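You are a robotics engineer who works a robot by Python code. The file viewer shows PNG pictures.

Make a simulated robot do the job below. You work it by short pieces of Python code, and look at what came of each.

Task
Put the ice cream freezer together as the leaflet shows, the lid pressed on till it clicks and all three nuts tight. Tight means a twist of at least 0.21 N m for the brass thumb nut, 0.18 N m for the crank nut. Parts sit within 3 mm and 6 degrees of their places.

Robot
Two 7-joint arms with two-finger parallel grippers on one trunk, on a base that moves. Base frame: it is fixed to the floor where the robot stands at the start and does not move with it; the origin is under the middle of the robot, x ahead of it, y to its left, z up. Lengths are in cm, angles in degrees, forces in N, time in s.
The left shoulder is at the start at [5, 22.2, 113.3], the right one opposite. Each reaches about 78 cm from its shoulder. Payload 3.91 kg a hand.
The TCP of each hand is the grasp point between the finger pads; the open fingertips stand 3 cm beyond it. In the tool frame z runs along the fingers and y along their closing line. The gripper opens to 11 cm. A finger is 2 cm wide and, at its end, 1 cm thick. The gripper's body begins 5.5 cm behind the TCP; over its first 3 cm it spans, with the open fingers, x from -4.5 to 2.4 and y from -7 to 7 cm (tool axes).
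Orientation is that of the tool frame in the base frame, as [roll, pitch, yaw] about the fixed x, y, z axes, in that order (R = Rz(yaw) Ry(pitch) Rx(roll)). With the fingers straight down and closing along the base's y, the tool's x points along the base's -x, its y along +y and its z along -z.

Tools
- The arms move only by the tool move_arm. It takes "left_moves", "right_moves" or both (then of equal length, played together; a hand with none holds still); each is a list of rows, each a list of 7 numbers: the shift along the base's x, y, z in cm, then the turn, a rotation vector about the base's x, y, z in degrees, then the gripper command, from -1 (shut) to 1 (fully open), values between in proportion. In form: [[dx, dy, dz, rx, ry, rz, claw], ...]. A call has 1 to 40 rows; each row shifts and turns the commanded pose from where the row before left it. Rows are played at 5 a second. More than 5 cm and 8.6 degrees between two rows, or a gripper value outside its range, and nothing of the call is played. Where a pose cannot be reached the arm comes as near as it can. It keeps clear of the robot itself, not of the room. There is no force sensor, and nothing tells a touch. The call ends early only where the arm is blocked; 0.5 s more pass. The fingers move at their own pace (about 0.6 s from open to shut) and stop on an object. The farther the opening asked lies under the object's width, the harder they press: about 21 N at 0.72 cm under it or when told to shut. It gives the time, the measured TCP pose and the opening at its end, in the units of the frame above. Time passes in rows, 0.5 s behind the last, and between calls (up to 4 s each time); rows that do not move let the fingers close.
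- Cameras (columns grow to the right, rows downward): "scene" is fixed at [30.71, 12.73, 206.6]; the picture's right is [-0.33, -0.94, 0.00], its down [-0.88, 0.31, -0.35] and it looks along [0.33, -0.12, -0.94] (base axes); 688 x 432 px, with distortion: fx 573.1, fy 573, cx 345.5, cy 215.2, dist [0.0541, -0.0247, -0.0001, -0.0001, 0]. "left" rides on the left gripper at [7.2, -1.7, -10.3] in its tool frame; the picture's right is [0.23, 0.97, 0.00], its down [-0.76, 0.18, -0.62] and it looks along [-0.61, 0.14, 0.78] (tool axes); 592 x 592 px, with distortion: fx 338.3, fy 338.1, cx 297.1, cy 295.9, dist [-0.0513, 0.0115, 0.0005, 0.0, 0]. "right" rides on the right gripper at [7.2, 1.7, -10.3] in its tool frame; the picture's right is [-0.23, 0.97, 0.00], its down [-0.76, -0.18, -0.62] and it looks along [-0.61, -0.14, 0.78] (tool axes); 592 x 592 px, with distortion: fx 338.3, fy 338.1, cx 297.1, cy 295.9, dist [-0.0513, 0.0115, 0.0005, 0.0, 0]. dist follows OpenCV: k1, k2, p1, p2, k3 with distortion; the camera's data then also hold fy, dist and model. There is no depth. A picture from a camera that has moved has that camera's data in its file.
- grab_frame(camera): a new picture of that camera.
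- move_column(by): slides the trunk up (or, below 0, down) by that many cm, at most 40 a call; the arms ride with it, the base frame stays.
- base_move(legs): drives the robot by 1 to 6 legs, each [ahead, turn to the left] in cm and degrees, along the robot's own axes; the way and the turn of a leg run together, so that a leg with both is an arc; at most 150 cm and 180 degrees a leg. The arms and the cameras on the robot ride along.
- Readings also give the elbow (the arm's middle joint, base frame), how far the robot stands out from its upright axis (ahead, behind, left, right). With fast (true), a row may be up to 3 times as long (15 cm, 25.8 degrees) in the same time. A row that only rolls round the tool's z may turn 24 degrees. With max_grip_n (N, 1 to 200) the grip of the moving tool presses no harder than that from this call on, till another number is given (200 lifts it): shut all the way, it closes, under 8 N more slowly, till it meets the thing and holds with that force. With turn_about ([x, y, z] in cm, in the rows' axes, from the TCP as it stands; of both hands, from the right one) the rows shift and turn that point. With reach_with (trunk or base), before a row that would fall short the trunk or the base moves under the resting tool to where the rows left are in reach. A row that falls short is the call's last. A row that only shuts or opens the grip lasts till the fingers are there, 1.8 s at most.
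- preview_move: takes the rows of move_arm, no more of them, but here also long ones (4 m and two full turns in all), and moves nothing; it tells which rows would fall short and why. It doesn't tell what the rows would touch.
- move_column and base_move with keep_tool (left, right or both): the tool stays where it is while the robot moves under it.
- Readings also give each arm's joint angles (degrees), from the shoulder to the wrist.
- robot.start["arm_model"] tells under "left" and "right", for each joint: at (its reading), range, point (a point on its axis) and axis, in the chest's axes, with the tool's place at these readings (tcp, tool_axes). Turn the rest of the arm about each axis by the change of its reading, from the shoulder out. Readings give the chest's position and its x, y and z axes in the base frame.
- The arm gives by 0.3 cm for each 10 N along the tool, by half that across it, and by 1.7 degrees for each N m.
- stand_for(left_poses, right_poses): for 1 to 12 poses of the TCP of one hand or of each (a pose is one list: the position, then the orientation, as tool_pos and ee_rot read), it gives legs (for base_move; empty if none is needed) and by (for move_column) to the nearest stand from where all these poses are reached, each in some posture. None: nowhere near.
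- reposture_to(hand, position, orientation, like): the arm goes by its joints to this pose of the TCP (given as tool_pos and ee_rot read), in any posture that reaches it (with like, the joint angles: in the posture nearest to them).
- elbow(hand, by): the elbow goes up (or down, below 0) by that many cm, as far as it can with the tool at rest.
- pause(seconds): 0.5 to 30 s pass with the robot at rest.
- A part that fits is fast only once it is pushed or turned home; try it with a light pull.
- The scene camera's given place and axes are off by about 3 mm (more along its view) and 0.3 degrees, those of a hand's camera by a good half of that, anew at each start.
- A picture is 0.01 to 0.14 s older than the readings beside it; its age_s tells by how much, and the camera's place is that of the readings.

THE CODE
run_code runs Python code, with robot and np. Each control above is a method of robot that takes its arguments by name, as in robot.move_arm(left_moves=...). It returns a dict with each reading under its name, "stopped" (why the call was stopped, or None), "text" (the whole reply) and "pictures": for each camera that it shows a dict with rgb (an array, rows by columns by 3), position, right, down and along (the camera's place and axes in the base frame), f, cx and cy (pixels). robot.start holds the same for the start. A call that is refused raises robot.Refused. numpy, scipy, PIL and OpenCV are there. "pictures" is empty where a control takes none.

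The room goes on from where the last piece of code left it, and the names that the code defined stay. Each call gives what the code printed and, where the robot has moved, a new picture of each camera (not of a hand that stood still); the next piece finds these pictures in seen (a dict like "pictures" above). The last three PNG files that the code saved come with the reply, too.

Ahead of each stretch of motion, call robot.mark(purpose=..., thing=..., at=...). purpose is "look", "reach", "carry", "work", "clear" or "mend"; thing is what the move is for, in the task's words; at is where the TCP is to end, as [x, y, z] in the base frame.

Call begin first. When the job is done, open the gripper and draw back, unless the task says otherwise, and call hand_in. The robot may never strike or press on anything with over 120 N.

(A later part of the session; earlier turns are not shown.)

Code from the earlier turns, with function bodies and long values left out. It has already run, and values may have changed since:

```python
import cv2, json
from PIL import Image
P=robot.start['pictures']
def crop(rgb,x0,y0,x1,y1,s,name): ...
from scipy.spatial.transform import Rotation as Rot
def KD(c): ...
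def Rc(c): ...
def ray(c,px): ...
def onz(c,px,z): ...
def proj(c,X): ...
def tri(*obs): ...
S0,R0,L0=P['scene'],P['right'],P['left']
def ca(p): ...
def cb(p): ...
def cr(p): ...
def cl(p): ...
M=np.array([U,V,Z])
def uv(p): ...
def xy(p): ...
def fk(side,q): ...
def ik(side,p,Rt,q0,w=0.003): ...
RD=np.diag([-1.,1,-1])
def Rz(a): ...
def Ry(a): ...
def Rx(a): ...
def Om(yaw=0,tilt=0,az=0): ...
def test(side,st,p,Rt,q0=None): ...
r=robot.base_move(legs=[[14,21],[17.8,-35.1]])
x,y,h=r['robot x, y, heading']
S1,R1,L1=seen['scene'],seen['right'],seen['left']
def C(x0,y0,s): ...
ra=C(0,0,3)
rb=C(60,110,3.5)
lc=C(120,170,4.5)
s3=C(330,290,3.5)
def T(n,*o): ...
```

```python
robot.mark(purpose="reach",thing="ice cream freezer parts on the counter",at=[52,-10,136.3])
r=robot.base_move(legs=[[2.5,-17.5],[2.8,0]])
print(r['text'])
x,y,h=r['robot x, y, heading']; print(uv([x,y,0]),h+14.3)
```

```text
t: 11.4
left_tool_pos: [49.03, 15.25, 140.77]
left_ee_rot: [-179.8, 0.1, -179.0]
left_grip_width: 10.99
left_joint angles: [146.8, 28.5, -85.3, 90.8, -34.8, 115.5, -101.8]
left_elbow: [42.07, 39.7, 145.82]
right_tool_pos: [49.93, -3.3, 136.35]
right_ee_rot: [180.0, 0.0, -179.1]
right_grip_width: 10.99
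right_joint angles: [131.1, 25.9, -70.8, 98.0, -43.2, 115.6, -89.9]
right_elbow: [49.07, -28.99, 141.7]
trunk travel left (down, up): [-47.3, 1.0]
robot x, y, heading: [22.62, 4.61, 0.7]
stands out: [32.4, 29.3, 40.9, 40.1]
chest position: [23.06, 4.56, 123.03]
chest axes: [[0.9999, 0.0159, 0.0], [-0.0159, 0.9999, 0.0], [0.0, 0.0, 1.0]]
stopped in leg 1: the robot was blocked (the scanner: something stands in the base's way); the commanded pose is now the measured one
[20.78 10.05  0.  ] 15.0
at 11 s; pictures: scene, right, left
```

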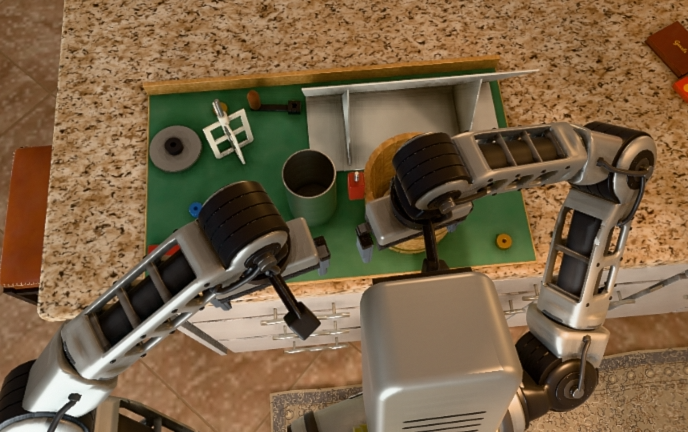

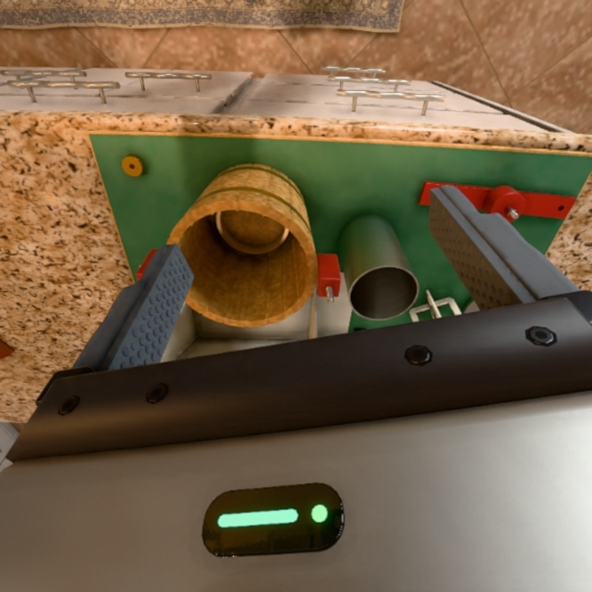

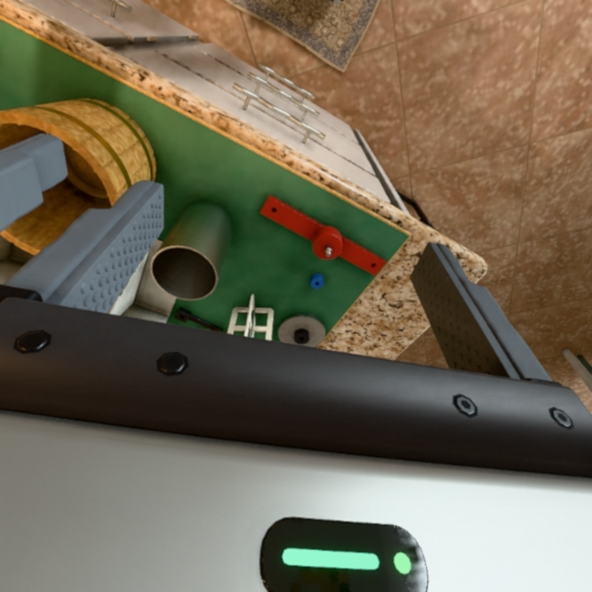

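```python
robot.mark(purpose="reach",thing="ice cream freezer parts on the counter",at=[47,-10,136.3])
r=robot.base_move(legs=[[0,-15]])
print(r['text'])
x,y,h=r['robot x, y, heading']; print(uv([x,y,0]),h+14.3)
```

```text
t: 13.0
left_tool_pos: [50.79, 7.99, 140.69]
left_ee_rot: [-179.9, 0.1, 166.0]
left_grip_width: 10.99
left_joint angles: [146.7, 28.6, -85.3, 90.8, -34.8, 115.6, -101.8]
left_elbow: [50.82, 33.63, 145.85]
right_tool_pos: [46.98, -9.99, 136.46]
right_ee_rot: [180.0, 0.0, 166.0]
right_grip_width: 10.99
right_joint angles: [131.0, 25.9, -70.7, 98.0, -43.2, 115.6, -89.9]
right_elbow: [39.41, -34.14, 141.76]
trunk travel left (down, up): [-47.3, 1.0]
robot x, y, heading: [23.27, 4.66, -14.4]
stands out: [32.4, 29.3, 40.9, 40.1]
chest position: [23.06, 4.53, 123.03]
chest axes: [[0.9699, -0.2435, 0.0], [0.2435, 0.9699, 0.0002], [0.0, -0.0002, 1.0]]
[21.4  10.26  0.  ] -0.09999999999999964
at 13 s; pictures: scene, right, left
```

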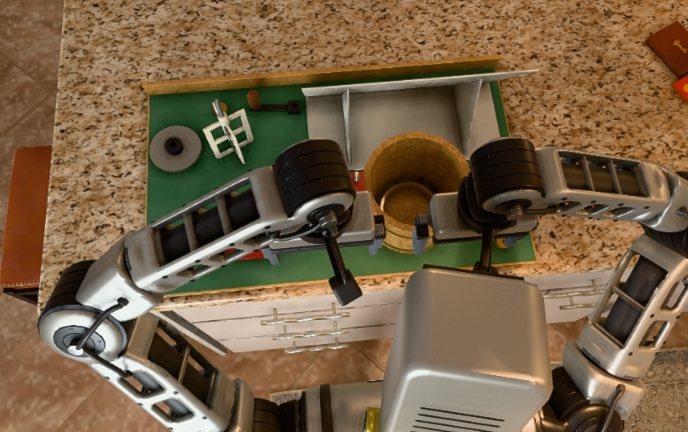

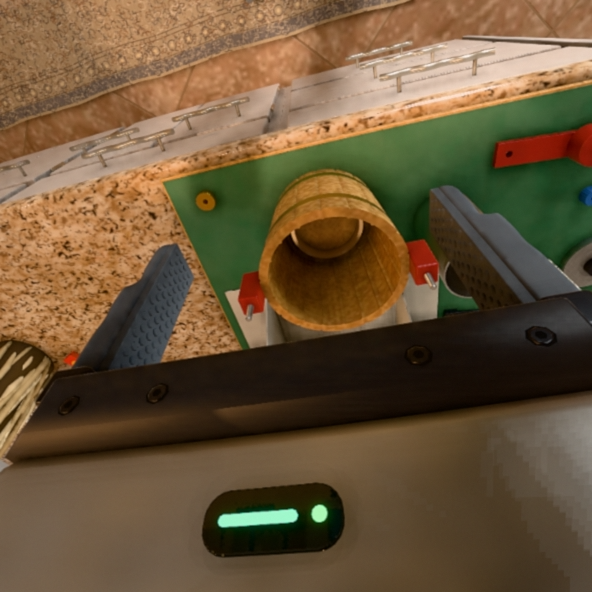

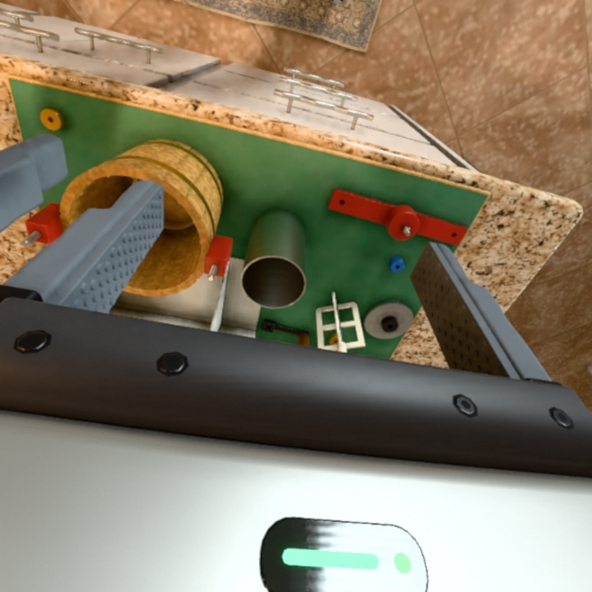

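```python
S2,R2,L2=seen['scene'],seen['right'],seen['left']
robot.mark(purpose="reach",thing="ice cream freezer parts on the counter",at=[52,-11.3,136.4])
r=robot.base_move(legs=[[5.2,0]])
print(r['text'])
x,y,h=r['robot x, y, heading']; print(uv([x,y,0]),h+14.3, uv(r['chest position']))
```

```text
t: 14.7
left_tool_pos: [50.79, 7.98, 140.69]
left_ee_rot: [-179.9, 0.1, 166.0]
left_grip_width: 10.99
left_joint angles: [146.7, 28.5, -85.3, 90.8, -34.8, 115.6, -101.8]
left_elbow: [50.71, 33.5, 145.59]
right_tool_pos: [46.96, -9.99, 136.46]
right_ee_rot: [180.0, 0.0, 166.0]
right_grip_width: 10.99
right_joint angles: [131.0, 25.9, -70.7, 98.1, -43.2, 115.6, -89.9]
right_elbow: [39.41, -34.14, 141.76]
trunk travel left (down, up): [-47.3, 1.0]
robot x, y, heading: [23.27, 4.66, -14.4]
stands out: [32.4, 29.3, 40.9, 40.1]
chest position: [23.06, 4.55, 123.03]
chest axes: [[0.9698, -0.2438, 0.0], [0.2438, 0.9698, 0.0], [0.0, 0.0, 1.0]]
stopped in leg 1: the robot was blocked (the scanner: something stands in the base's way); the commanded pose is now the measured one
[21.4  10.26  0.  ] -0.09999999999999964 [ 21.22  10.1  123.03]
at 15 s; pictures: scene
```

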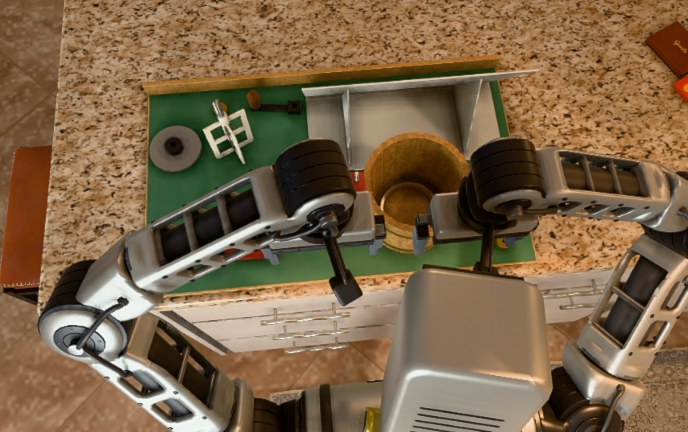

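```python
def test2(side,hd,p,Rt,q0=None,st=(21.22,10.1,123.0)):
    q0=q0 if q0 is not None else [90,20,-85,60,-85,95,0]
    H=Rz(hd)
    q,e,a=ik(side,H.T@(np.array(p)-np.array(st)),H.T@Rt,q0)
    return q.round(0),round(float(e),2),round(float(a),1),'elbow',(H@fk(side,q)[2][3]+st).round(0)
for hd in (-32,-40):
  print('hd',hd)
  for n,side,p,o in [('can','left',(71.6,22.6,107),Om(90)),('can hi','left',(69.2,2.2,128),Om(90)),('bucket','left',(69.2,2.2,109),Om(90)),
    ('dash','left',(88.7,40,110),Om(90)),('dash hi','left',(69.2,2.2,135),Om(90)),('lid','left',(88.3,52,97),Om(90,8,25)),('brass2','left',(96.8,42,95.5),Om(195,18,15)),
    ('crank','left',(96,25.4,95.5),Om(180,12)),('bar','left',(63.6,44,97),Om(90)),('bar on','left',(69.2,2.2,116),Om(90)),('blue','left',(73,47.7,95.5),Om(90)),
    ('brass1','right',(59.5,-16,95.5),Om(-90)),('studR','right',(69,-10,116),Om(-90)),('studR','left',(69,-10,116),Om(90)),('look','left',(87,3,128),Om(167,10)),('look','left',(89,3,128),Om(167,10)),('look','left',(91,3,127),Om(167,10))]:
    print(n,side,test2(side,hd,p,o))
```

```text
hd -32
can left (array([ 90.,  82., -84., 115., -87.,  95., -25.]), 0.0, 0.0, 'elbow', array([ 58.,  48., 123.]))
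can hi left (array([116.,  36., -82.,  82., -71., 115.,  -6.]), 0.0, 0.0, 'elbow', array([ 65.,  28., 134.]))
bucket left (array([ 92.,  44., -84., 101., -87.,  97.,  -1.]), 0.0, 0.0, 'elbow', array([ 67.,  31., 124.]))
dash left (array([ 96.,  74., -85.,  56., -95., 100., -76.]), 0.0, 0.0, 'elbow', array([ 61.,  45., 124.]))
dash hi left (array([132.,  29., -98.,  69., -59., 115., -15.]), 0.0, 0.0, 'elbow', array([ 61.,  27., 141.]))
lid left (array([ 77.,  82., -92.,  49., -85.,  71., -91.]), 0.0, 0.0, 'elbow', array([ 58.,  48., 122.]))
brass2 left (array([ 75.,  65., -88.,  39., -92.,  61.,  23.]), 0.0, 0.0, 'elbow', array([ 63.,  41., 119.]))
crank left (array([ 79.,  53., -88.,  46., -95.,  69.,  26.]), 0.0, 0.0, 'elbow', array([ 65.,  35., 119.]))
bar left (array([  80.,  123., -100.,  121.,  -95.,   72.,  -60.]), 0.0, 0.0, 'elbow', array([ 39.,  56., 125.]))
bar on left (array([ 99.,  42., -80.,  97., -81., 105.,  -1.]), 0.0, 0.0, 'elbow', array([ 67.,  30., 127.]))
blue left (array([  82.,  108., -101.,   95.,  -89.,   71.,  -71.]), 0.0, 0.0, 'elbow', array([ 47.,  55., 124.]))
brass1 right (array([ 82.,  14., -95.,  82., -97.,  82., -53.]), 0.0, 0.0, 'elbow', array([ 35., -31., 119.]))
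studR right (array([102., -14., -83.,  38., -86., 101., -69.]), 0.0, 0.0, 'elbow', array([ 42., -18., 129.]))
studR left (array([100.,  19., -83.,  72., -84., 103.,  -3.]), 0.0, 0.0, 'elbow', array([ 65.,  18., 128.]))
look left (array([114.,  22., -88.,  34., -93., 107.,  30.]), 0.0, 0.0, 'elbow', array([ 64.,  20., 135.]))
look left (array([114.,  11., -92.,  10., -94., 105.,  16.]), 0.04, 0.1, 'elbow', array([ 62.,  15., 135.]))
look left (array([113.,  11., -93.,   8., -94., 102.,  15.]), 0.72, 1.9, 'elbow', array([ 62.,  15., 134.]))
hd -40
can left (array([ 91.,  96., -85., 121., -87.,  95., -26.]), 0.0, 0.0, 'elbow', array([ 57.,  48., 123.]))
can hi left (array([121.,  48., -87.,  91., -67., 115.,  -1.]), 0.0, 0.0, 'elbow', array([ 67.,  28., 134.]))
bucket left (array([ 92.,  57., -83., 109., -86.,  98.,   2.]), 0.0, 0.0, 'elbow', array([ 68.,  31., 124.]))
dash left (array([ 94.,  88., -82.,  62., -96., 101., -76.]), 0.0, 0.0, 'elbow', array([ 61.,  45., 124.]))
dash hi left (array([ 139.,   40., -105.,   77.,  -57.,  115.,  -10.]), 0.0, 0.0, 'elbow', array([ 63.,  27., 141.]))
lid left (array([  81.,   95., -100.,   52.,  -80.,   68.,  -93.]), 0.0, 0.0, 'elbow', array([ 58.,  47., 123.]))
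brass2 left (array([ 74.,  80., -93.,  48., -87.,  58.,  25.]), 0.0, 0.0, 'elbow', array([ 63.,  42., 121.]))
crank left (array([ 77.,  69., -90.,  56., -93.,  67.,  29.]), 0.0, 0.0, 'elbow', array([ 66.,  37., 120.]))
bar left (array([  80.,  136., -102.,  121.,  -94.,   70.,  -65.]), 0.0, 0.0, 'elbow', array([ 38.,  54., 126.]))
bar on left (array([ 99.,  55., -79., 105., -80., 107.,   2.]), 0.0, 0.0, 'elbow', array([ 68.,  30., 126.]))
blue left (array([  83.,  120., -104.,   96.,  -89.,   70.,  -75.]), 0.0, 0.0, 'elbow', array([ 46.,  53., 124.]))
brass1 right (array([ 82.,   2., -95.,  72., -96.,  82., -60.]), 0.0, 0.0, 'elbow', array([ 34., -29., 119.]))
studR right (array([105., -23., -90.,  32., -78.,  96., -74.]), 1.12, 3.0, 'elbow', array([ 39., -16., 130.]))
studR left (array([100.,  32., -82.,  83., -83., 104.,   2.]), 0.0, 0.0, 'elbow', array([ 68.,  18., 128.]))
look left (array([115.,  39., -86.,  52., -95., 111.,  38.]), 0.0, 0.0, 'elbow', array([ 67.,  23., 133.]))
look left (array([115.,  35., -88.,  42., -96., 109.,  32.]), 0.0, 0.0, 'elbow', array([ 67.,  21., 134.]))
look left (array([114.,  31., -90.,  32., -96., 107.,  26.]), 0.0, 0.0, 'elbow', array([ 67.,  19., 134.]))
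at 15 s; pictures: none, as the robot has not moved
```

```python
from scipy.spatial.transform import Slerp
S3=seen['scene']
robot.mark(purpose="look",thing="leaflet",at=[47,-8,140.7])
r=robot.base_move(legs=[[0,-35]])
print(r['text'])
x,y,h=r['robot x, y, heading']; print(uv([x,y,0]),h+14.3, uv(r['chest position']))
last=r
def meas(side,r=None):
    r=r or last
    return uv(r[side+'_tool_pos']), M@Rot.from_euler('xyz',r[side+'_ee_rot'],degrees=True).as_matrix()
cmd={s:list(meas(s)) for s in ('left','right')}
grip={'left':1.0,'right':1.0}
def claw(w): return float(np.clip(w/5.5-1,-1,1))
def desc(Rm):
    z=Rm[:,2]; tilt=np.degrees(np.arccos(np.clip(-z[2],-1,1))); az=np.degrees(np.arctan2(z[1],z[0]))
    R0_=(Rz(az)@Ry(-tilt)@Rz(-az)).T@Rm@RD.T
    return round(float(np.degrees(np.arctan2(R0_[1,0],R0_[0,0]))),1),round(float(tilt),1),round(float(az),0)
def rows_from(side,poses):
    p,Rm=cmd[side]; rows=[]
    for q,Rq,g in poses:
        rows.append(list(M.T@(np.array(q)-p))+list(M.T@Rot.from_matrix(Rq@Rm.T).as_rotvec(degrees=True))+[float(g)])
        p,Rm=np.array(q,float),Rq
    return [[float(x) for x in r_] for r_ in rows]
def path(side,wps,step=3.5,rstep=8.0,ease=True,blend=0,n=None,start=None):
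    # wps: list of (pos, R or None, claw or None); evenly timed samples, corners rounded, eased at the ends
    p,Rm=start[:2] if start else cmd[side]; g=start[2] if start else grip[side]
    Ps=[np.array(p,float)];Rs=[Rm];Gs=[g]
    for w in wps:
        Ps.append(np.array(w[0],float) if w[0] is not None else Ps[-1]);Rs.append(w[1] if w[1] is not None else Rs[-1]);Gs.append(w[2] if len(w)>2 and w[2] is not None else Gs[-1])
    d=[max(np.linalg.norm(Ps[i+1]-Ps[i])/step,np.degrees(Rot.from_matrix(Rs[i+1]@Rs[i].T).magnitude())/rstep,1e-3) for i in range(len(wps))]
    Tt=np.r_[0,np.cumsum(d)]; N=n or max(1,int(np.ceil(Tt[-1]+(1.5 if ease else 0))))
    if ease and N>=4:
        w=np.ones(N); w[0]=.5; w[-1]=.3; w[-2]=.7
    else: w=np.ones(N)
    ts=np.cumsum(w)/w.sum()*Tt[-1]; ts[-1]=Tt[-1]
    sl=Slerp(Tt,Rot.from_matrix(np.array(Rs))); Pa=np.array(Ps)
    def pos(t):
        b=min(blend,t,Tt[-1]-t)
        tt=np.linspace(t-b,t+b,9)
        return np.array([np.interp(tt,Tt,Pa[:,k]).mean() for k in range(3)])
    return [(pos(t),sl(min(t,Tt[-1])).as_matrix(),float(np.interp(t,Tt,Gs))) for t in ts]
def status(r=None):
    r=r or last
    for s in ('left','right'):
        p,Rm=meas(s,r)
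        print(s,'p',p,'ori',desc(Rm),'w',r[s+'_grip_width'],'err',p-cmd[s][0],Rot.from_matrix(Rm@cmd[s][1].T).as_rotvec(degrees=True).round(1),'q',r[s+'_joint angles'])
    print('t',r['t'],'chest',uv(r['chest position']),'stopped',r['stopped'])
def play(left=None,right=None,quiet=False,**kw):
    global last
    seqs={s:list(v) for s,v in (('left',left),('right',right)) if v}
    N=max(len(v) for v in seqs.values())
    for v in seqs.values(): v+= [v[-1]]*(N-len(v))
    for i in range(0,N,40):
        a={s+'_moves':rows_from(s,v[i:i+40]) for s,v in seqs.items()}
        r=robot.move_arm(**a,**kw); last=r
        for s,v in seqs.items():
            e=v[i:i+40][-1]; cmd[s]=[np.array(e[0],float),e[1]]; grip[s]=e[2]
        if r['stopped']:
            print('STOPPED',r['text'])
            for s in seqs: cmd[s]=list(meas(s))
            break
    if not quiet: status()
    return r
def prev(left=None,right=None):
    a={s+'_moves':rows_from(s,v[:40]) for s,v in (('left',left),('right',right)) if v}
    r=robot.preview_move(**a); print(r['text']); return r
def mark(purpose,thing,p): robot.mark(purpose=purpose,thing=thing,at=[round(float(x),1) for x in xy(p)])
def camat(side,p,Rm):
    s=1 if side=='left' else -1
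    c=dict(P[side]); c.pop('rgb')
    c['position']=xy(np.array(p)+Rm@np.array([7.2,-1.7*s,-10.3]))
    Rt0=Rot.from_euler('xyz',robot.start[side+'_ee_rot'],degrees=True).as_matrix()
    for k in ('right','down','along'): c[k]=M.T@Rm@Rt0.T@P[side][k]
    return c
def pj(c,X): return proj(c,np.atleast_2d(X)@M)
status()
board=np.array([[83.5,22.6,119],[83.5,-19.9,119],[98.8,-19.9,92],[98.8,22.6,92]])
for p,o in [((88,4,132),Om(167,12)),((88,4,128),Om(167,10)),((87,3,134),Om(172,14))]:
    c=camat('left',p,o); print(uv(c['position']),pj(c,board).round(0).tolist(),test2('left',-35,p,o))
```

```text
t: 17.0
left_tool_pos: [47.79, -8.55, 140.74]
left_ee_rot: [-179.8, 0.2, 131.0]
left_grip_width: 10.99
left_joint angles: [146.7, 28.5, -85.2, 90.7, -34.8, 115.5, -101.8]
left_elbow: [62.31, 12.14, 145.65]
right_tool_pos: [34.24, -21.14, 136.43]
right_ee_rot: [179.9, 0.0, 130.8]
right_grip_width: 10.99
right_joint angles: [131.0, 26.0, -70.7, 98.1, -43.2, 115.6, -89.9]
right_elbow: [14.18, -36.77, 141.66]
trunk travel left (down, up): [-47.3, 1.0]
robot x, y, heading: [22.98, 4.7, -49.0]
stands out: [32.4, 29.3, 40.9, 40.2]
chest position: [23.06, 4.54, 123.03]
chest axes: [[0.6533, -0.7571, 0.0], [0.7571, 0.6533, 0.0001], [-0.0001, -0.0001, 1.0]]
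[21.11 10.23  0.  ] -34.7 [ 21.22  10.1  123.03]
left p [ 48.42   3.52 140.74] ori (-34.7, 0.3, -80.0) w 10.99 err [0. 0. 0.] [0. 0. 0.] q [146.7, 28.5, -85.2, 90.7, -34.8, 115.5, -101.8]
right p [ 38.4  -12.03 136.43] ori (-34.9, 0.1, 55.0) w 10.99 err [0. 0. 0.] [0. 0. 0.] q [131.0, 26.0, -70.7, 98.1, -43.2, 115.6, -89.9]
t 17.0 chest [ 21.22  10.1  123.03] stopped None
[ 93.09   4.04 143.61] [[64.0, 266.0], [594.0, 267.0], [477.0, 85.0], [157.0, 84.0]] (array([119.,  23., -90.,  28., -95., 109.,  25.]), 0.0, 0.0, 'elbow', array([ 64.,  19., 137.]))
[ 93.5    4.04 139.43] [[29.0, 282.0], [638.0, 283.0], [497.0, 69.0], [142.0, 68.0]] (array([114.,  29., -88.,  39., -94., 108.,  31.]), 0.0, 0.0, 'elbow', array([ 65.,  22., 134.]))
[ 91.66   3.68 145.78] [[49.0, 234.0], [550.0, 272.0], [458.0, 107.0], [156.0, 76.0]] (array([121.,  21., -90.,  28., -96., 110.,  31.]), 0.0, 0.0, 'elbow', array([ 63.,  19., 138.]))
at 17 s; pictures: scene, right, left
```

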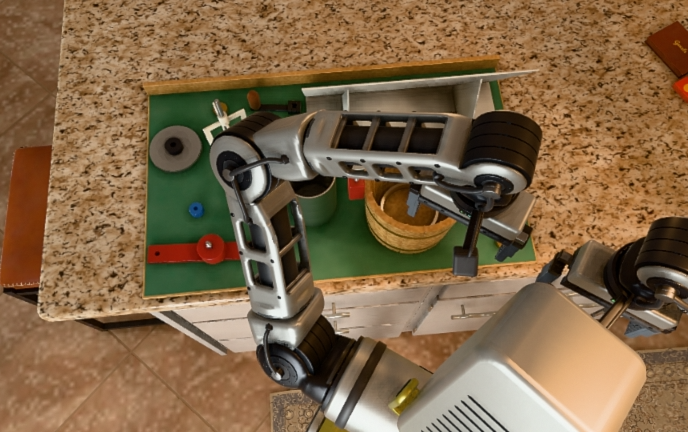

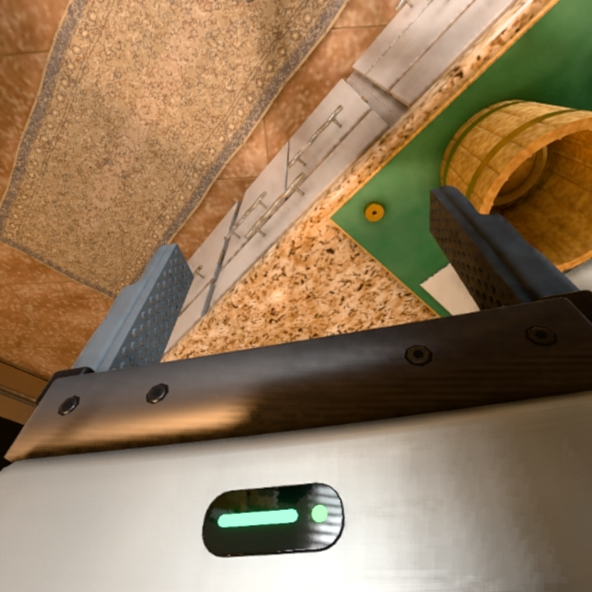

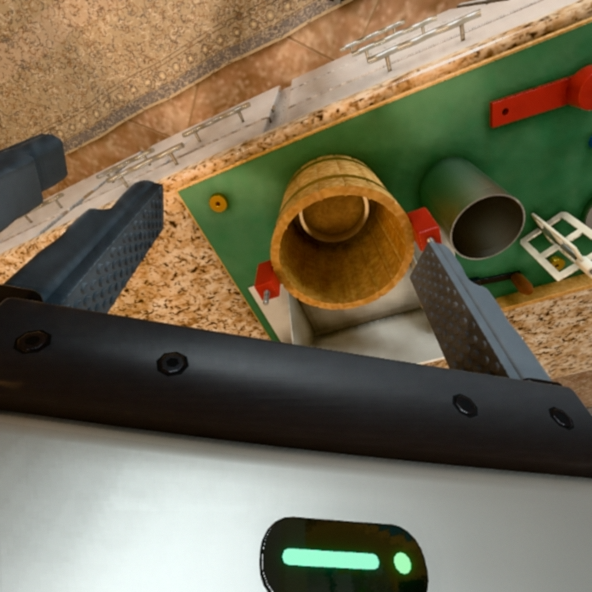

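```python
R3,L3=seen['right'],seen['left']
for p,o in [((87.5,3,128),Om(167,4)),((88.5,3,127),Om(167,5)),((87.5,3,130),Om(167,5))]:
    c=camat('left',p,o); print(uv(c['position']),pj(c,board).round(0).tolist(),test2('left',-35,p,o))
look=(88,3,128.5)
pl=path('left',[((66,6,131),Om(66,0),1),(look,Om(167,5),1)],step=3.5,rstep=8.2,blend=4)
print(len(pl)); r_=prev(left=pl)
```

```text
[ 94.16   3.04 138.79] [[11.0, 261.0], [630.0, 261.0], [504.0, 24.0], [121.0, 23.0]] (array([115.,  20., -90.,  22., -92., 111.,  23.]), 0.0, 0.0, 'elbow', array([ 64.,  17., 135.]))
[ 94.97   3.04 137.91] [[8.0, 283.0], [634.0, 284.0], [503.0, 41.0], [122.0, 40.0]] (array([114.,  19., -90.,  20., -93., 109.,  22.]), 0.01, 0.0, 'elbow', array([ 64.,  17., 134.]))
[ 93.97   3.04 140.91] [[30.0, 250.0], [608.0, 251.0], [493.0, 33.0], [131.0, 32.0]] (array([117.,  13., -92.,   9., -93., 112.,  16.]), 0.07, 0.2, 'elbow', array([ 62.,  14., 136.]))
27
every row is in reach
at 17 s; pictures: scene
```

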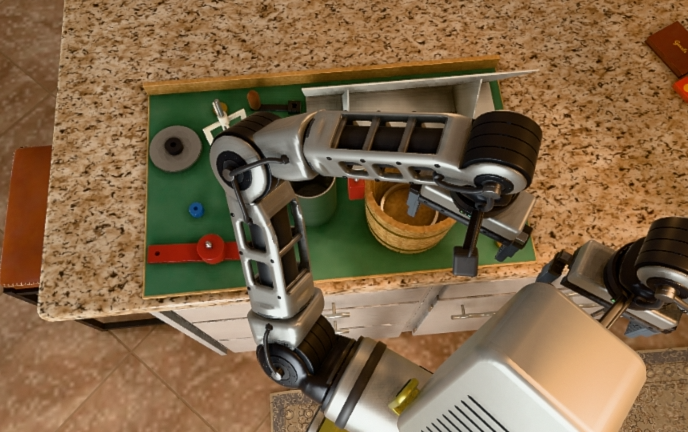

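```python
mark("look","leaflet",look)
r=play(left=pl)
L4=robot.grab_frame(camera='left')['pictures']['left']
def rect(c,o,ex,ey,W,H,s,name=None):
    gx,gy=np.meshgrid(np.arange(int(W*s))/s,np.arange(int(H*s))/s)
    X=np.array(o)+gx.reshape(-1,1)*ex+gy.reshape(-1,1)*ey
    px=pj(c,X).reshape(gx.shape+(2,)).astype(np.float32)
    im=cv2.remap(c['rgb'],px[...,0],px[...,1],cv2.INTER_CUBIC)
    if name: Image.fromarray(im).save(name)
    return im
ey=(board[2]-board[1]);ey/=np.linalg.norm(ey); ex=np.array([0,1.,0])
_=rect(L4,board[1]-2*ex-2*ey,ex,ey,47,35,28,'a.png')
```

```text
left p [ 88.02   3.02 128.58] ori (166.8, 5.1, -3.0) w 10.99 err [0.02 0.02 0.08] [-0.2 -0.1 -0.2] q [120.0, 15.0, -130.6, 15.4, -54.7, 105.5, 17.7]
right p [ 38.49 -11.93 136.5 ] ori (-34.9, 0.1, 55.0) w 10.99 err [0.09 0.1  0.07] [0. 0. 0.] q [131.1, 25.9, -70.7, 97.9, -43.1, 115.7, -89.9]
t 22.9 chest [ 21.26  10.17 123.09] stopped None
at 23 s; pictures: scene, left, a.png
```

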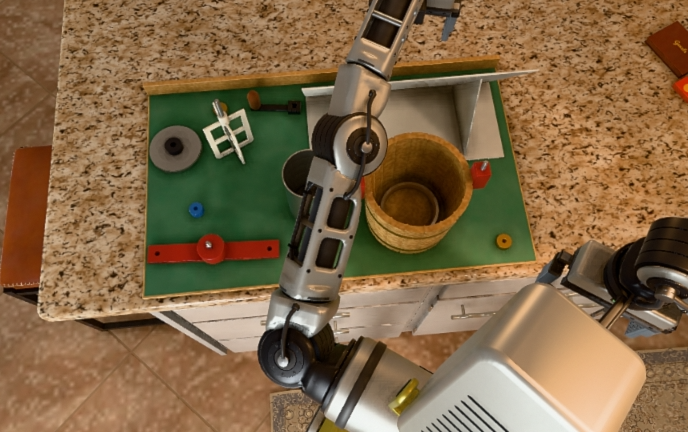

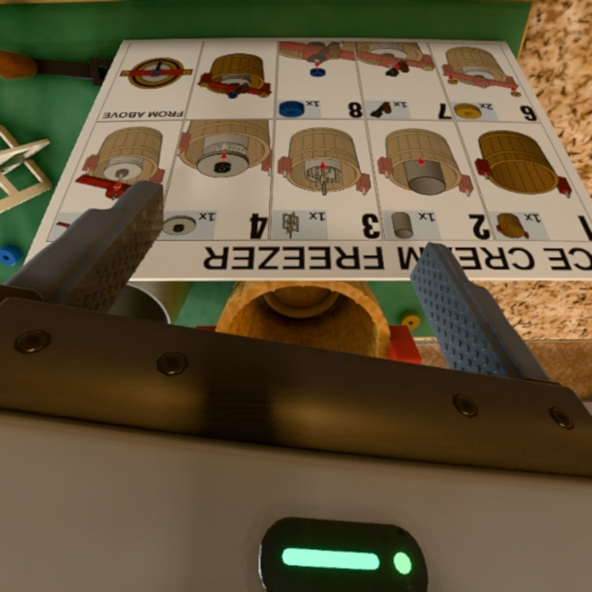

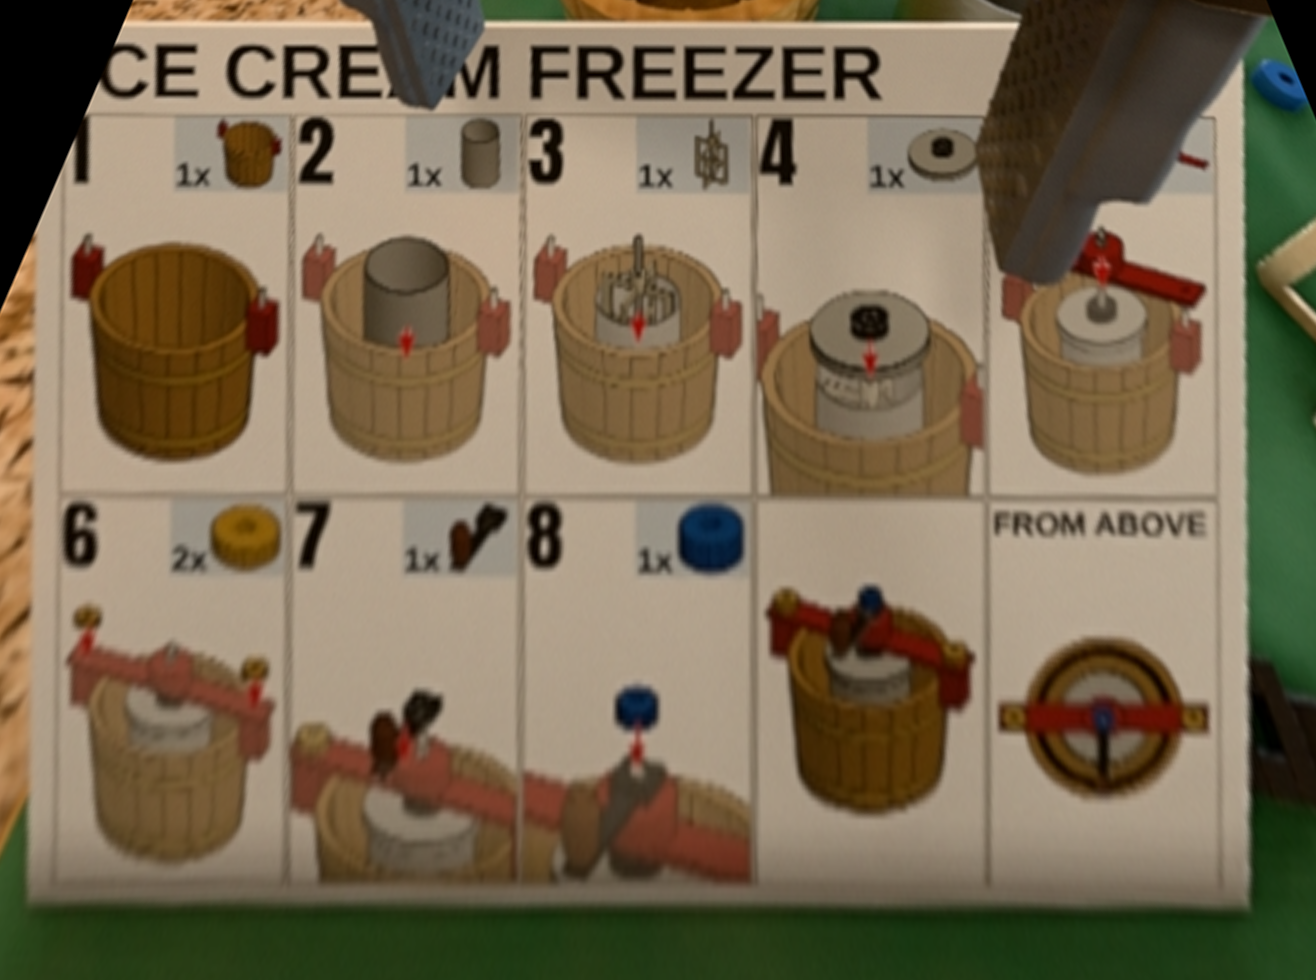

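```python
def grab(cam,n=1):
    cs=[robot.grab_frame(camera=cam)['pictures'][cam] for _ in range(n)]
    c=dict(cs[-1]); c['rgb']=np.mean([x['rgb'] for x in cs],axis=0).round().astype(np.uint8)
    c['position']=np.mean([x['position'] for x in cs],axis=0)
    return c
L4=grab('left',3)
im=rect(L4,board[1]+15*ex+16*ey-0*ex,ex,ey,28,14,52)
Image.fromarray(np.clip(im*1.25,0,255).astype(np.uint8)).save('a.png')
im=rect(L4,board[1]+0*ex+15*ey,ex,ey,25,15,52)
Image.fromarray(np.clip(im*1.25,0,255).astype(np.uint8)).save('b.png')
im=rect(L4,board[1]+14*ex+2*ey,ex,ey,29,14,52)
Image.fromarray(np.clip(im*1.25,0,255).astype(np.uint8)).save('c.png')
```

```text
at 23 s; pictures: a.png, b.png, c.png
```

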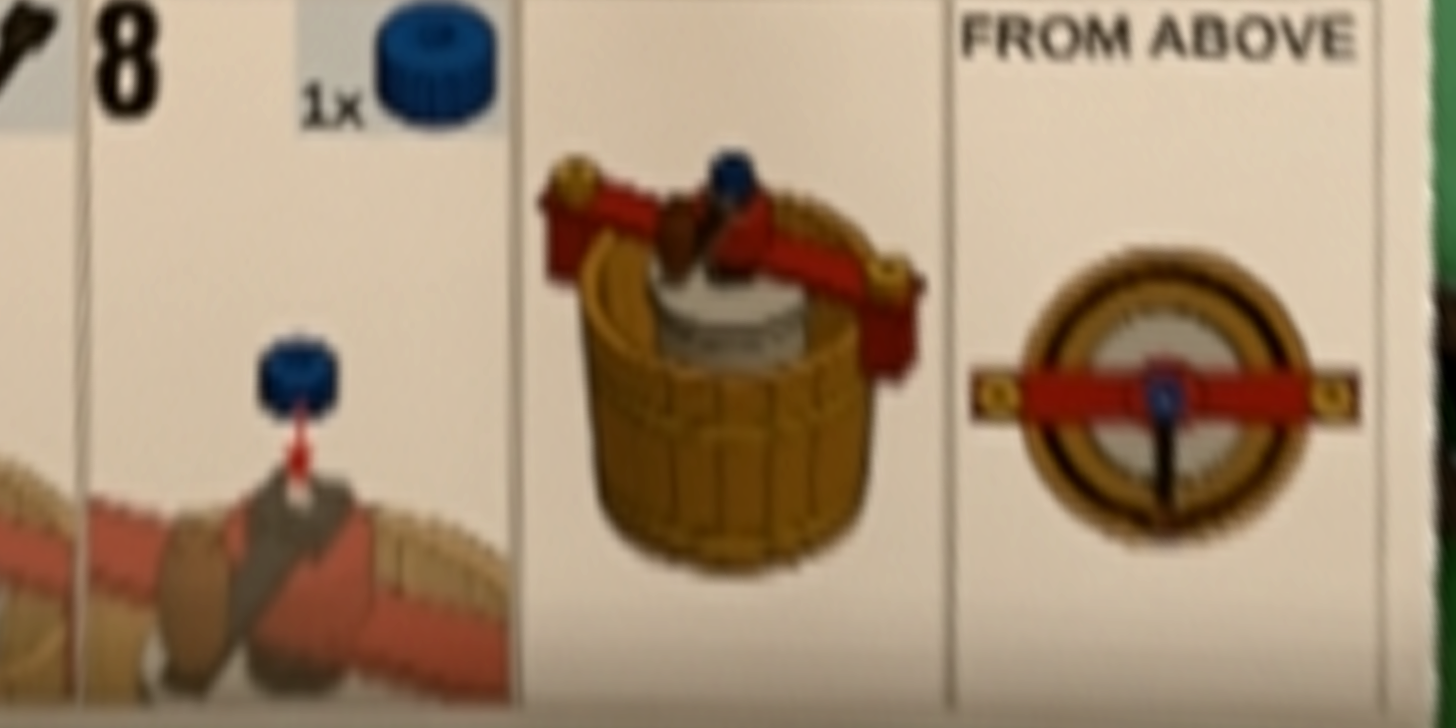

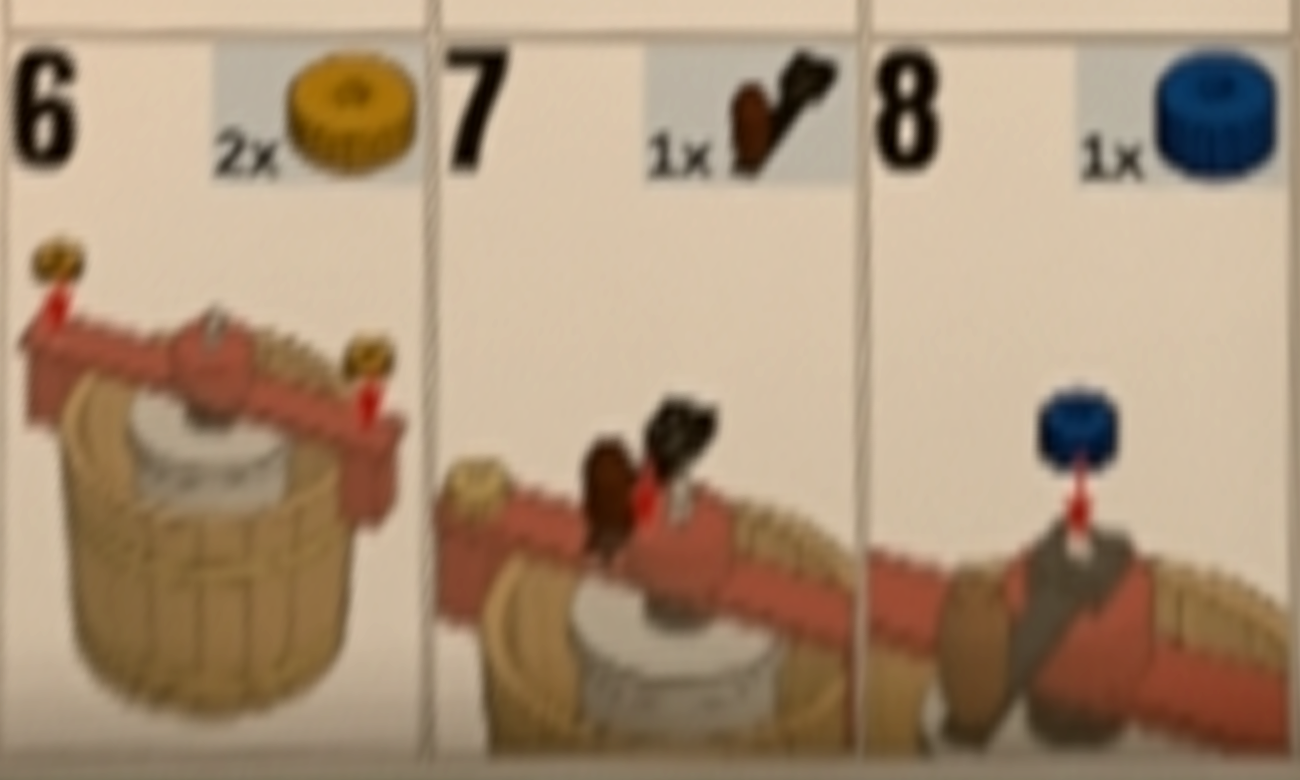

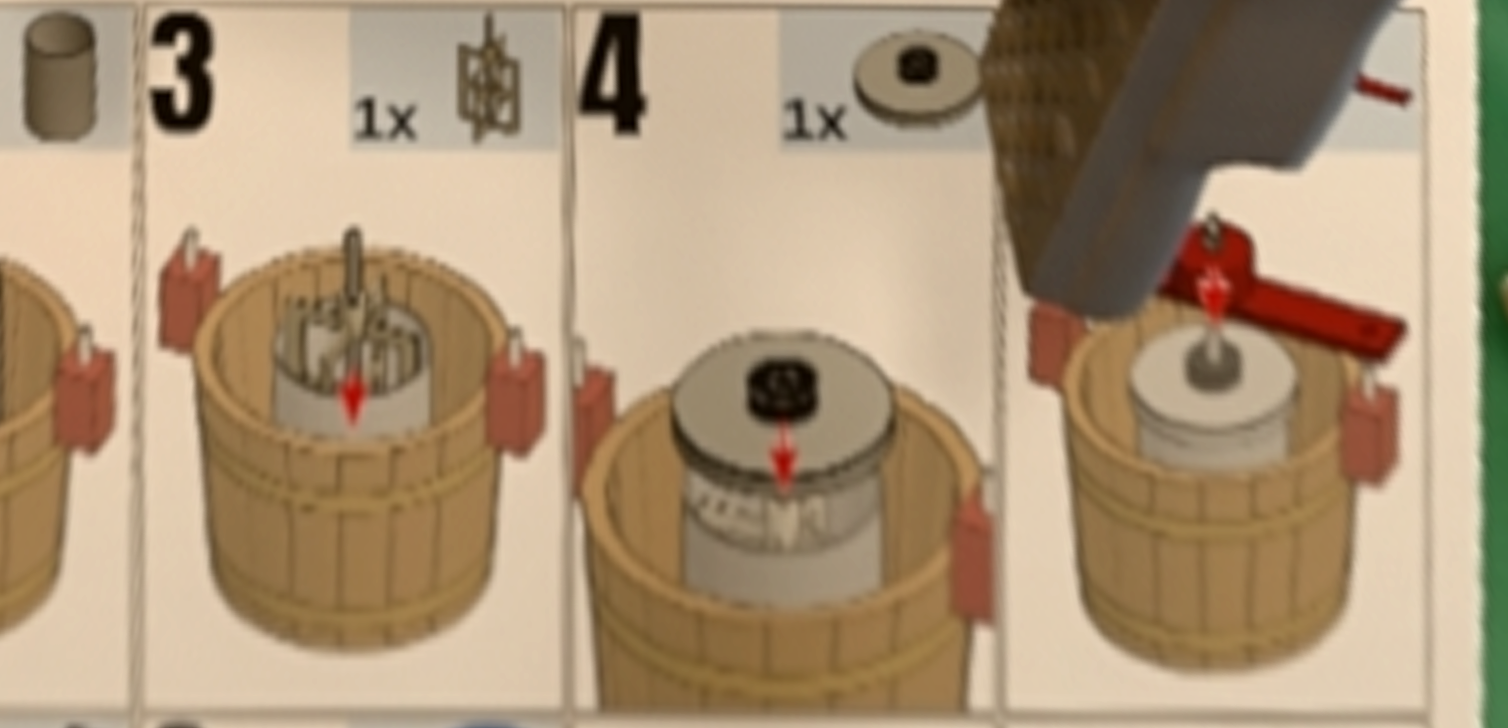

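```python
pre=(72.4,21.3,122.5)
pl=path('left',[((76,15,127.5),Om(205,0),1),(pre,Om(222),1)],step=3.5,rstep=7.5,blend=1.5)
print(len(pl),test2('left',-35,(71.7,22.6,107),Om(222)))
mark("reach","can",pre)
r=play(left=pl)
L5=grab('left',3)
crop(L5['rgb'],100,0,560,380,3,'a.png')
```

```text
10 (array([ 91.,  87., -85., 117., -87.,  95., 107.]), 0.0, 0.0, 'elbow', array([ 58.,  48., 123.]))
left p [ 72.38  21.24 122.44] ori (-138.0, 0.2, -48.0) w 10.99 err [-0.02 -0.06 -0.06] [-0.1 -0.1  0. ] q [150.6, 73.0, -124.9, 104.2, -68.7, 108.8, 106.4]
right p [ 38.5  -11.96 136.5 ] ori (-34.9, 0.1, 55.0) w 10.99 err [0.1  0.07 0.07] [0. 0. 0.] q [131.0, 26.0, -70.7, 98.0, -43.2, 115.6, -89.9]
t 25.3 chest [ 21.22   9.99 123.07] stopped None
at 25 s; pictures: scene, left, a.png
```

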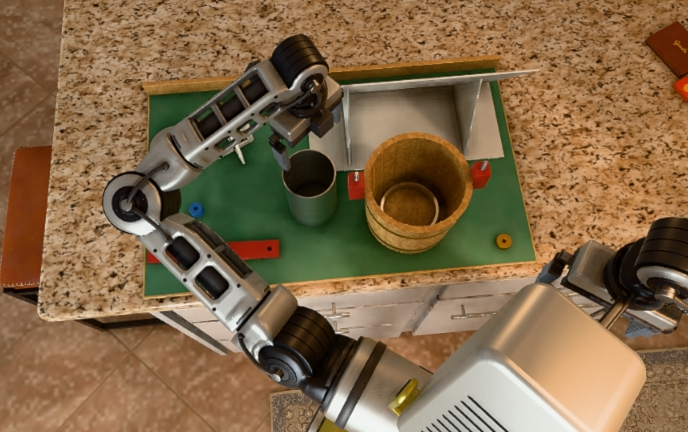

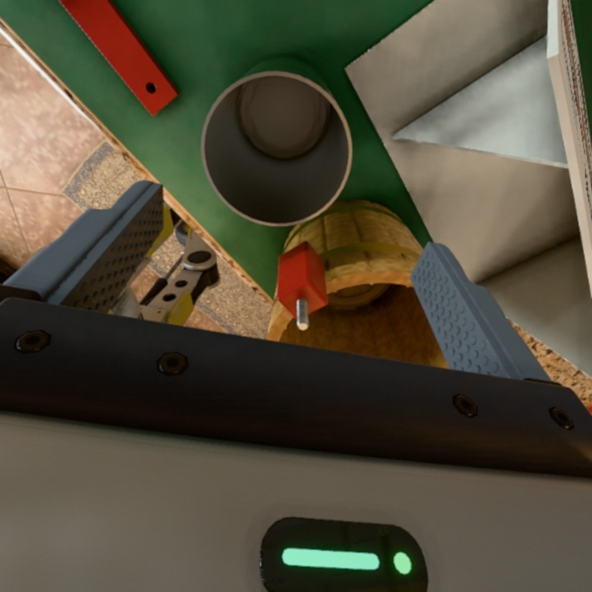

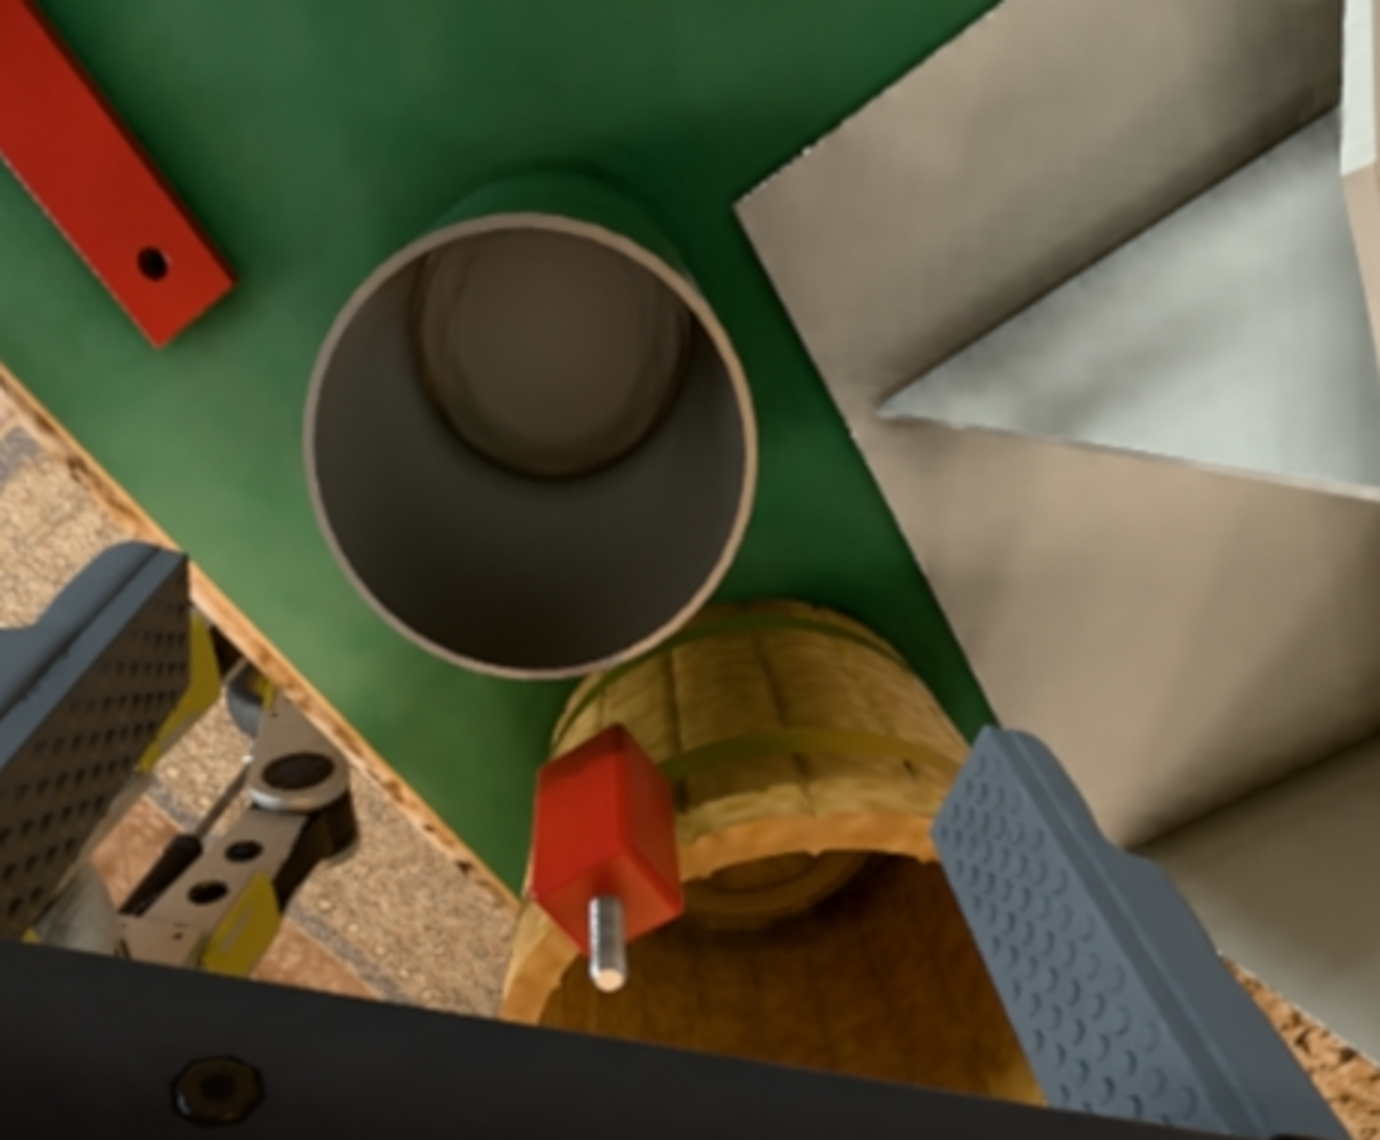

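```python
from scipy import ndimage as ndi
S0a=dict(S0)
PICS={'S0':(S0,'scene'),'L0':(L0,'left'),'L1':(L1,'left'),'L2':(L2,'left'),'L3':(L3,'left'),'L4':(L4,'left'),'L5':(L5,'left'),
      'R0':(R0,'right'),'R1':(R1,'right'),'R2':(R2,'right'),'R3':(R3,'right')}
def gmask(name):
    c,cid=PICS[name]; m=np.ones(c['rgb'].shape[:2],np.uint8)
    if cid=='left':
        ps=[[(0,280),(592,372),(592,592),(0,592)],[(0,280),(85,203),(140,175),(170,178),(170,240),(110,320),(0,320)],[(428,236),(452,240),(495,285),(560,380),(445,375),(405,280)]]
        if name in('L0','L1','L2','L3'): ps.append([(0,140),(55,128),(72,140),(72,185),(0,238)])
    elif cid=='right':
        ps=[[(0,460),(40,368),(592,282),(592,592),(0,592)],[(160,238),(182,238),(199,277),(165,365),(65,375),(115,285)],[(424,185),(452,178),(510,215),(590,295),(480,320),(424,232)]]
    else: ps=[]
    for p_ in ps: cv2.fillPoly(m,[np.array(p_,np.int32)],0)
    return m
def rectz(c,u0,u1,v0,v1,z,s,mask=None):
    # top view: up = +u, left = +v
    gv,gu=np.meshgrid(v1-np.arange(int((v1-v0)*s))/s,u1-np.arange(int((u1-u0)*s))/s)
    X=np.c_[gu.ravel(),gv.ravel(),np.full(gu.size,z)]
    Y=(X@M-c['position'])@Rc(c).T
    ok=(Y[:,2]>1)&(np.hypot(Y[:,0],Y[:,1])<1.5*Y[:,2])
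    px=fproj(c,Y); px[~ok]=-99
    px=px.reshape(gu.shape+(2,)).astype(np.float32)
    im=cv2.remap(c['rgb'],px[...,0],px[...,1],cv2.INTER_CUBIC)
    if mask is None: return im
    return im,cv2.remap(mask,px[...,0],px[...,1],cv2.INTER_NEAREST)
def fproj(c,Y):
    k1,k2,p1,p2,k3=c['dist']; x=Y[:,0]/Y[:,2]; y=Y[:,1]/Y[:,2]; r2=x*x+y*y; f=1+k1*r2+k2*r2*r2
    return np.c_[c['f']*(x*f+2*p1*x*y+p2*(r2+2*x*x))+c['cx'],c['fy']*(y*f+p1*(r2+2*y*y)+2*p2*x*y)+c['cy']]
u0,u1,v0,v1,s=50,125,-70,85,5
ref,_=rectz(S0,u0,u1,v0,v1,91,s,gmask('S0'))
def hp(im):
    g=cv2.cvtColor(im,cv2.COLOR_RGB2GRAY).astype(np.float32); return cv2.GaussianBlur(g,(0,0),1.0)-cv2.GaussianBlur(g,(0,0),5)
refh=hp(ref); OBS={}
for n,(c,cid) in PICS.items():
    if n=='S0': continue
    im,mk=rectz(c,u0,u1,v0,v1,91,s,gmask(n)); h=hp(im); cnt=0
    for uu in np.arange(57,120,5.):
        for vv in list(np.arange(-62,-25,5.))+[63,68,73]:
            j=int(round((v1-vv)*s)); i=int(round((u1-uu)*s)); w=12; sr=9
            if not mk[i-w-sr:i+w+sr+1,j-w-sr:j+w+sr+1].all(): continue
            res=cv2.matchTemplate(h[i-w-sr:i+w+sr+1,j-w-sr:j+w+sr+1],refh[i-w:i+w+1,j-w:j+w+1],cv2.TM_CCOEFF_NORMED)
            a,b=np.unravel_index(res.argmax(),res.shape)
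            if res[a,b]<0.75 or min(a,b)==0 or max(a,b)==2*sr: continue
            da=.5*(res[a-1,b]-res[a+1,b])/(res[a-1,b]-2*res[a,b]+res[a+1,b]); db=.5*(res[a,b-1]-res[a,b+1])/(res[a,b-1]-2*res[a,b]+res[a,b+1])
            X=(uu-(a+da-sr)/s,vv-(b+db-sr)/s,91)
            k='g%d_%d'%(uu,vv); OBS.setdefault(k,{'S0':pj(S0,(uu,vv,91))[0]})[n]=pj(c,X)[0]; cnt+=1
    print(n,cnt)
def hole(c,px,rad):
    px=np.array(px,float)
    for it in range(3):
        g=cv2.getRectSubPix(c['rgb'].astype(np.float32),(41,41),tuple(px)).max(axis=2)
        yy,xx=np.mgrid[-20:21,-20:21]; rr=np.hypot(xx,yy)
        bg=np.median(g[(rr>rad*1.3)&(rr<rad*1.3+1.5)]); lo=g[rr<rad].min()
        w=np.clip((bg-g)/(bg-lo)*1.6-.3,0,1)*(rr<rad*1.3+.5)
        px=px+np.array([(w*xx).sum(),(w*yy).sum()])/w.sum()
    return px
H={'nut1':{'S0':cb((964,904)),'R0':cr((285,378)),'L0':cl((27,160)),'R1':rb((212,178)),'R2':(205.5,201.5),'L2':(50,120),'R3':(375,212.5),'L3':(218.5,203.5),'L4':(412,320)},
   'barR':{'S0':ca((628,849)),'L1':lc((640,187)),'R1':rb((1265,321)),'L2':(341.5,202),'R2':(509.5,154),'L3':(505,111),'L5':(150.5,87.5)},
   'barL':{'S0':ca((123,870)),'L1':lc((1078,449)),'R1':(545,219),'L2':(455,235)},
   'blue':{'S0':ca((296,668)),'L1':lc((826,522)),'L2':(397,266),'L4':(7,255)}}
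tiles=[]
for k,d in H.items():
    OBS[k]={}
    for n,px in d.items():
        c=PICS[n][0]; q=hole(c,px,{'S0':2.2,'L5':5}.get(n,2.8)); OBS[k][n]=q
        t=cv2.resize(cv2.getRectSubPix(c['rgb'],(21,21),tuple(q)),(168,168),interpolation=cv2.INTER_CUBIC); cv2.drawMarker(t,(84,84),(255,255,255),0,12); cv2.putText(t,k+n,(2,14),0,.5,(255,255,255)); tiles.append(t)
def sheet(tiles,nc,name):
    tiles=list(tiles)+[np.zeros_like(tiles[0])]*(-len(tiles)%nc)
    Image.fromarray(np.vstack([np.hstack(tiles[i:i+nc]) for i in range(0,len(tiles),nc)])).save(name)
sheet(tiles,8,'a.png')
```

```text
L0 0
L1 4
L2 5
L3 3
L4 1
L5 0
R0 4
R1 21
R2 13
R3 13
at 25 s; pictures: a.png
```

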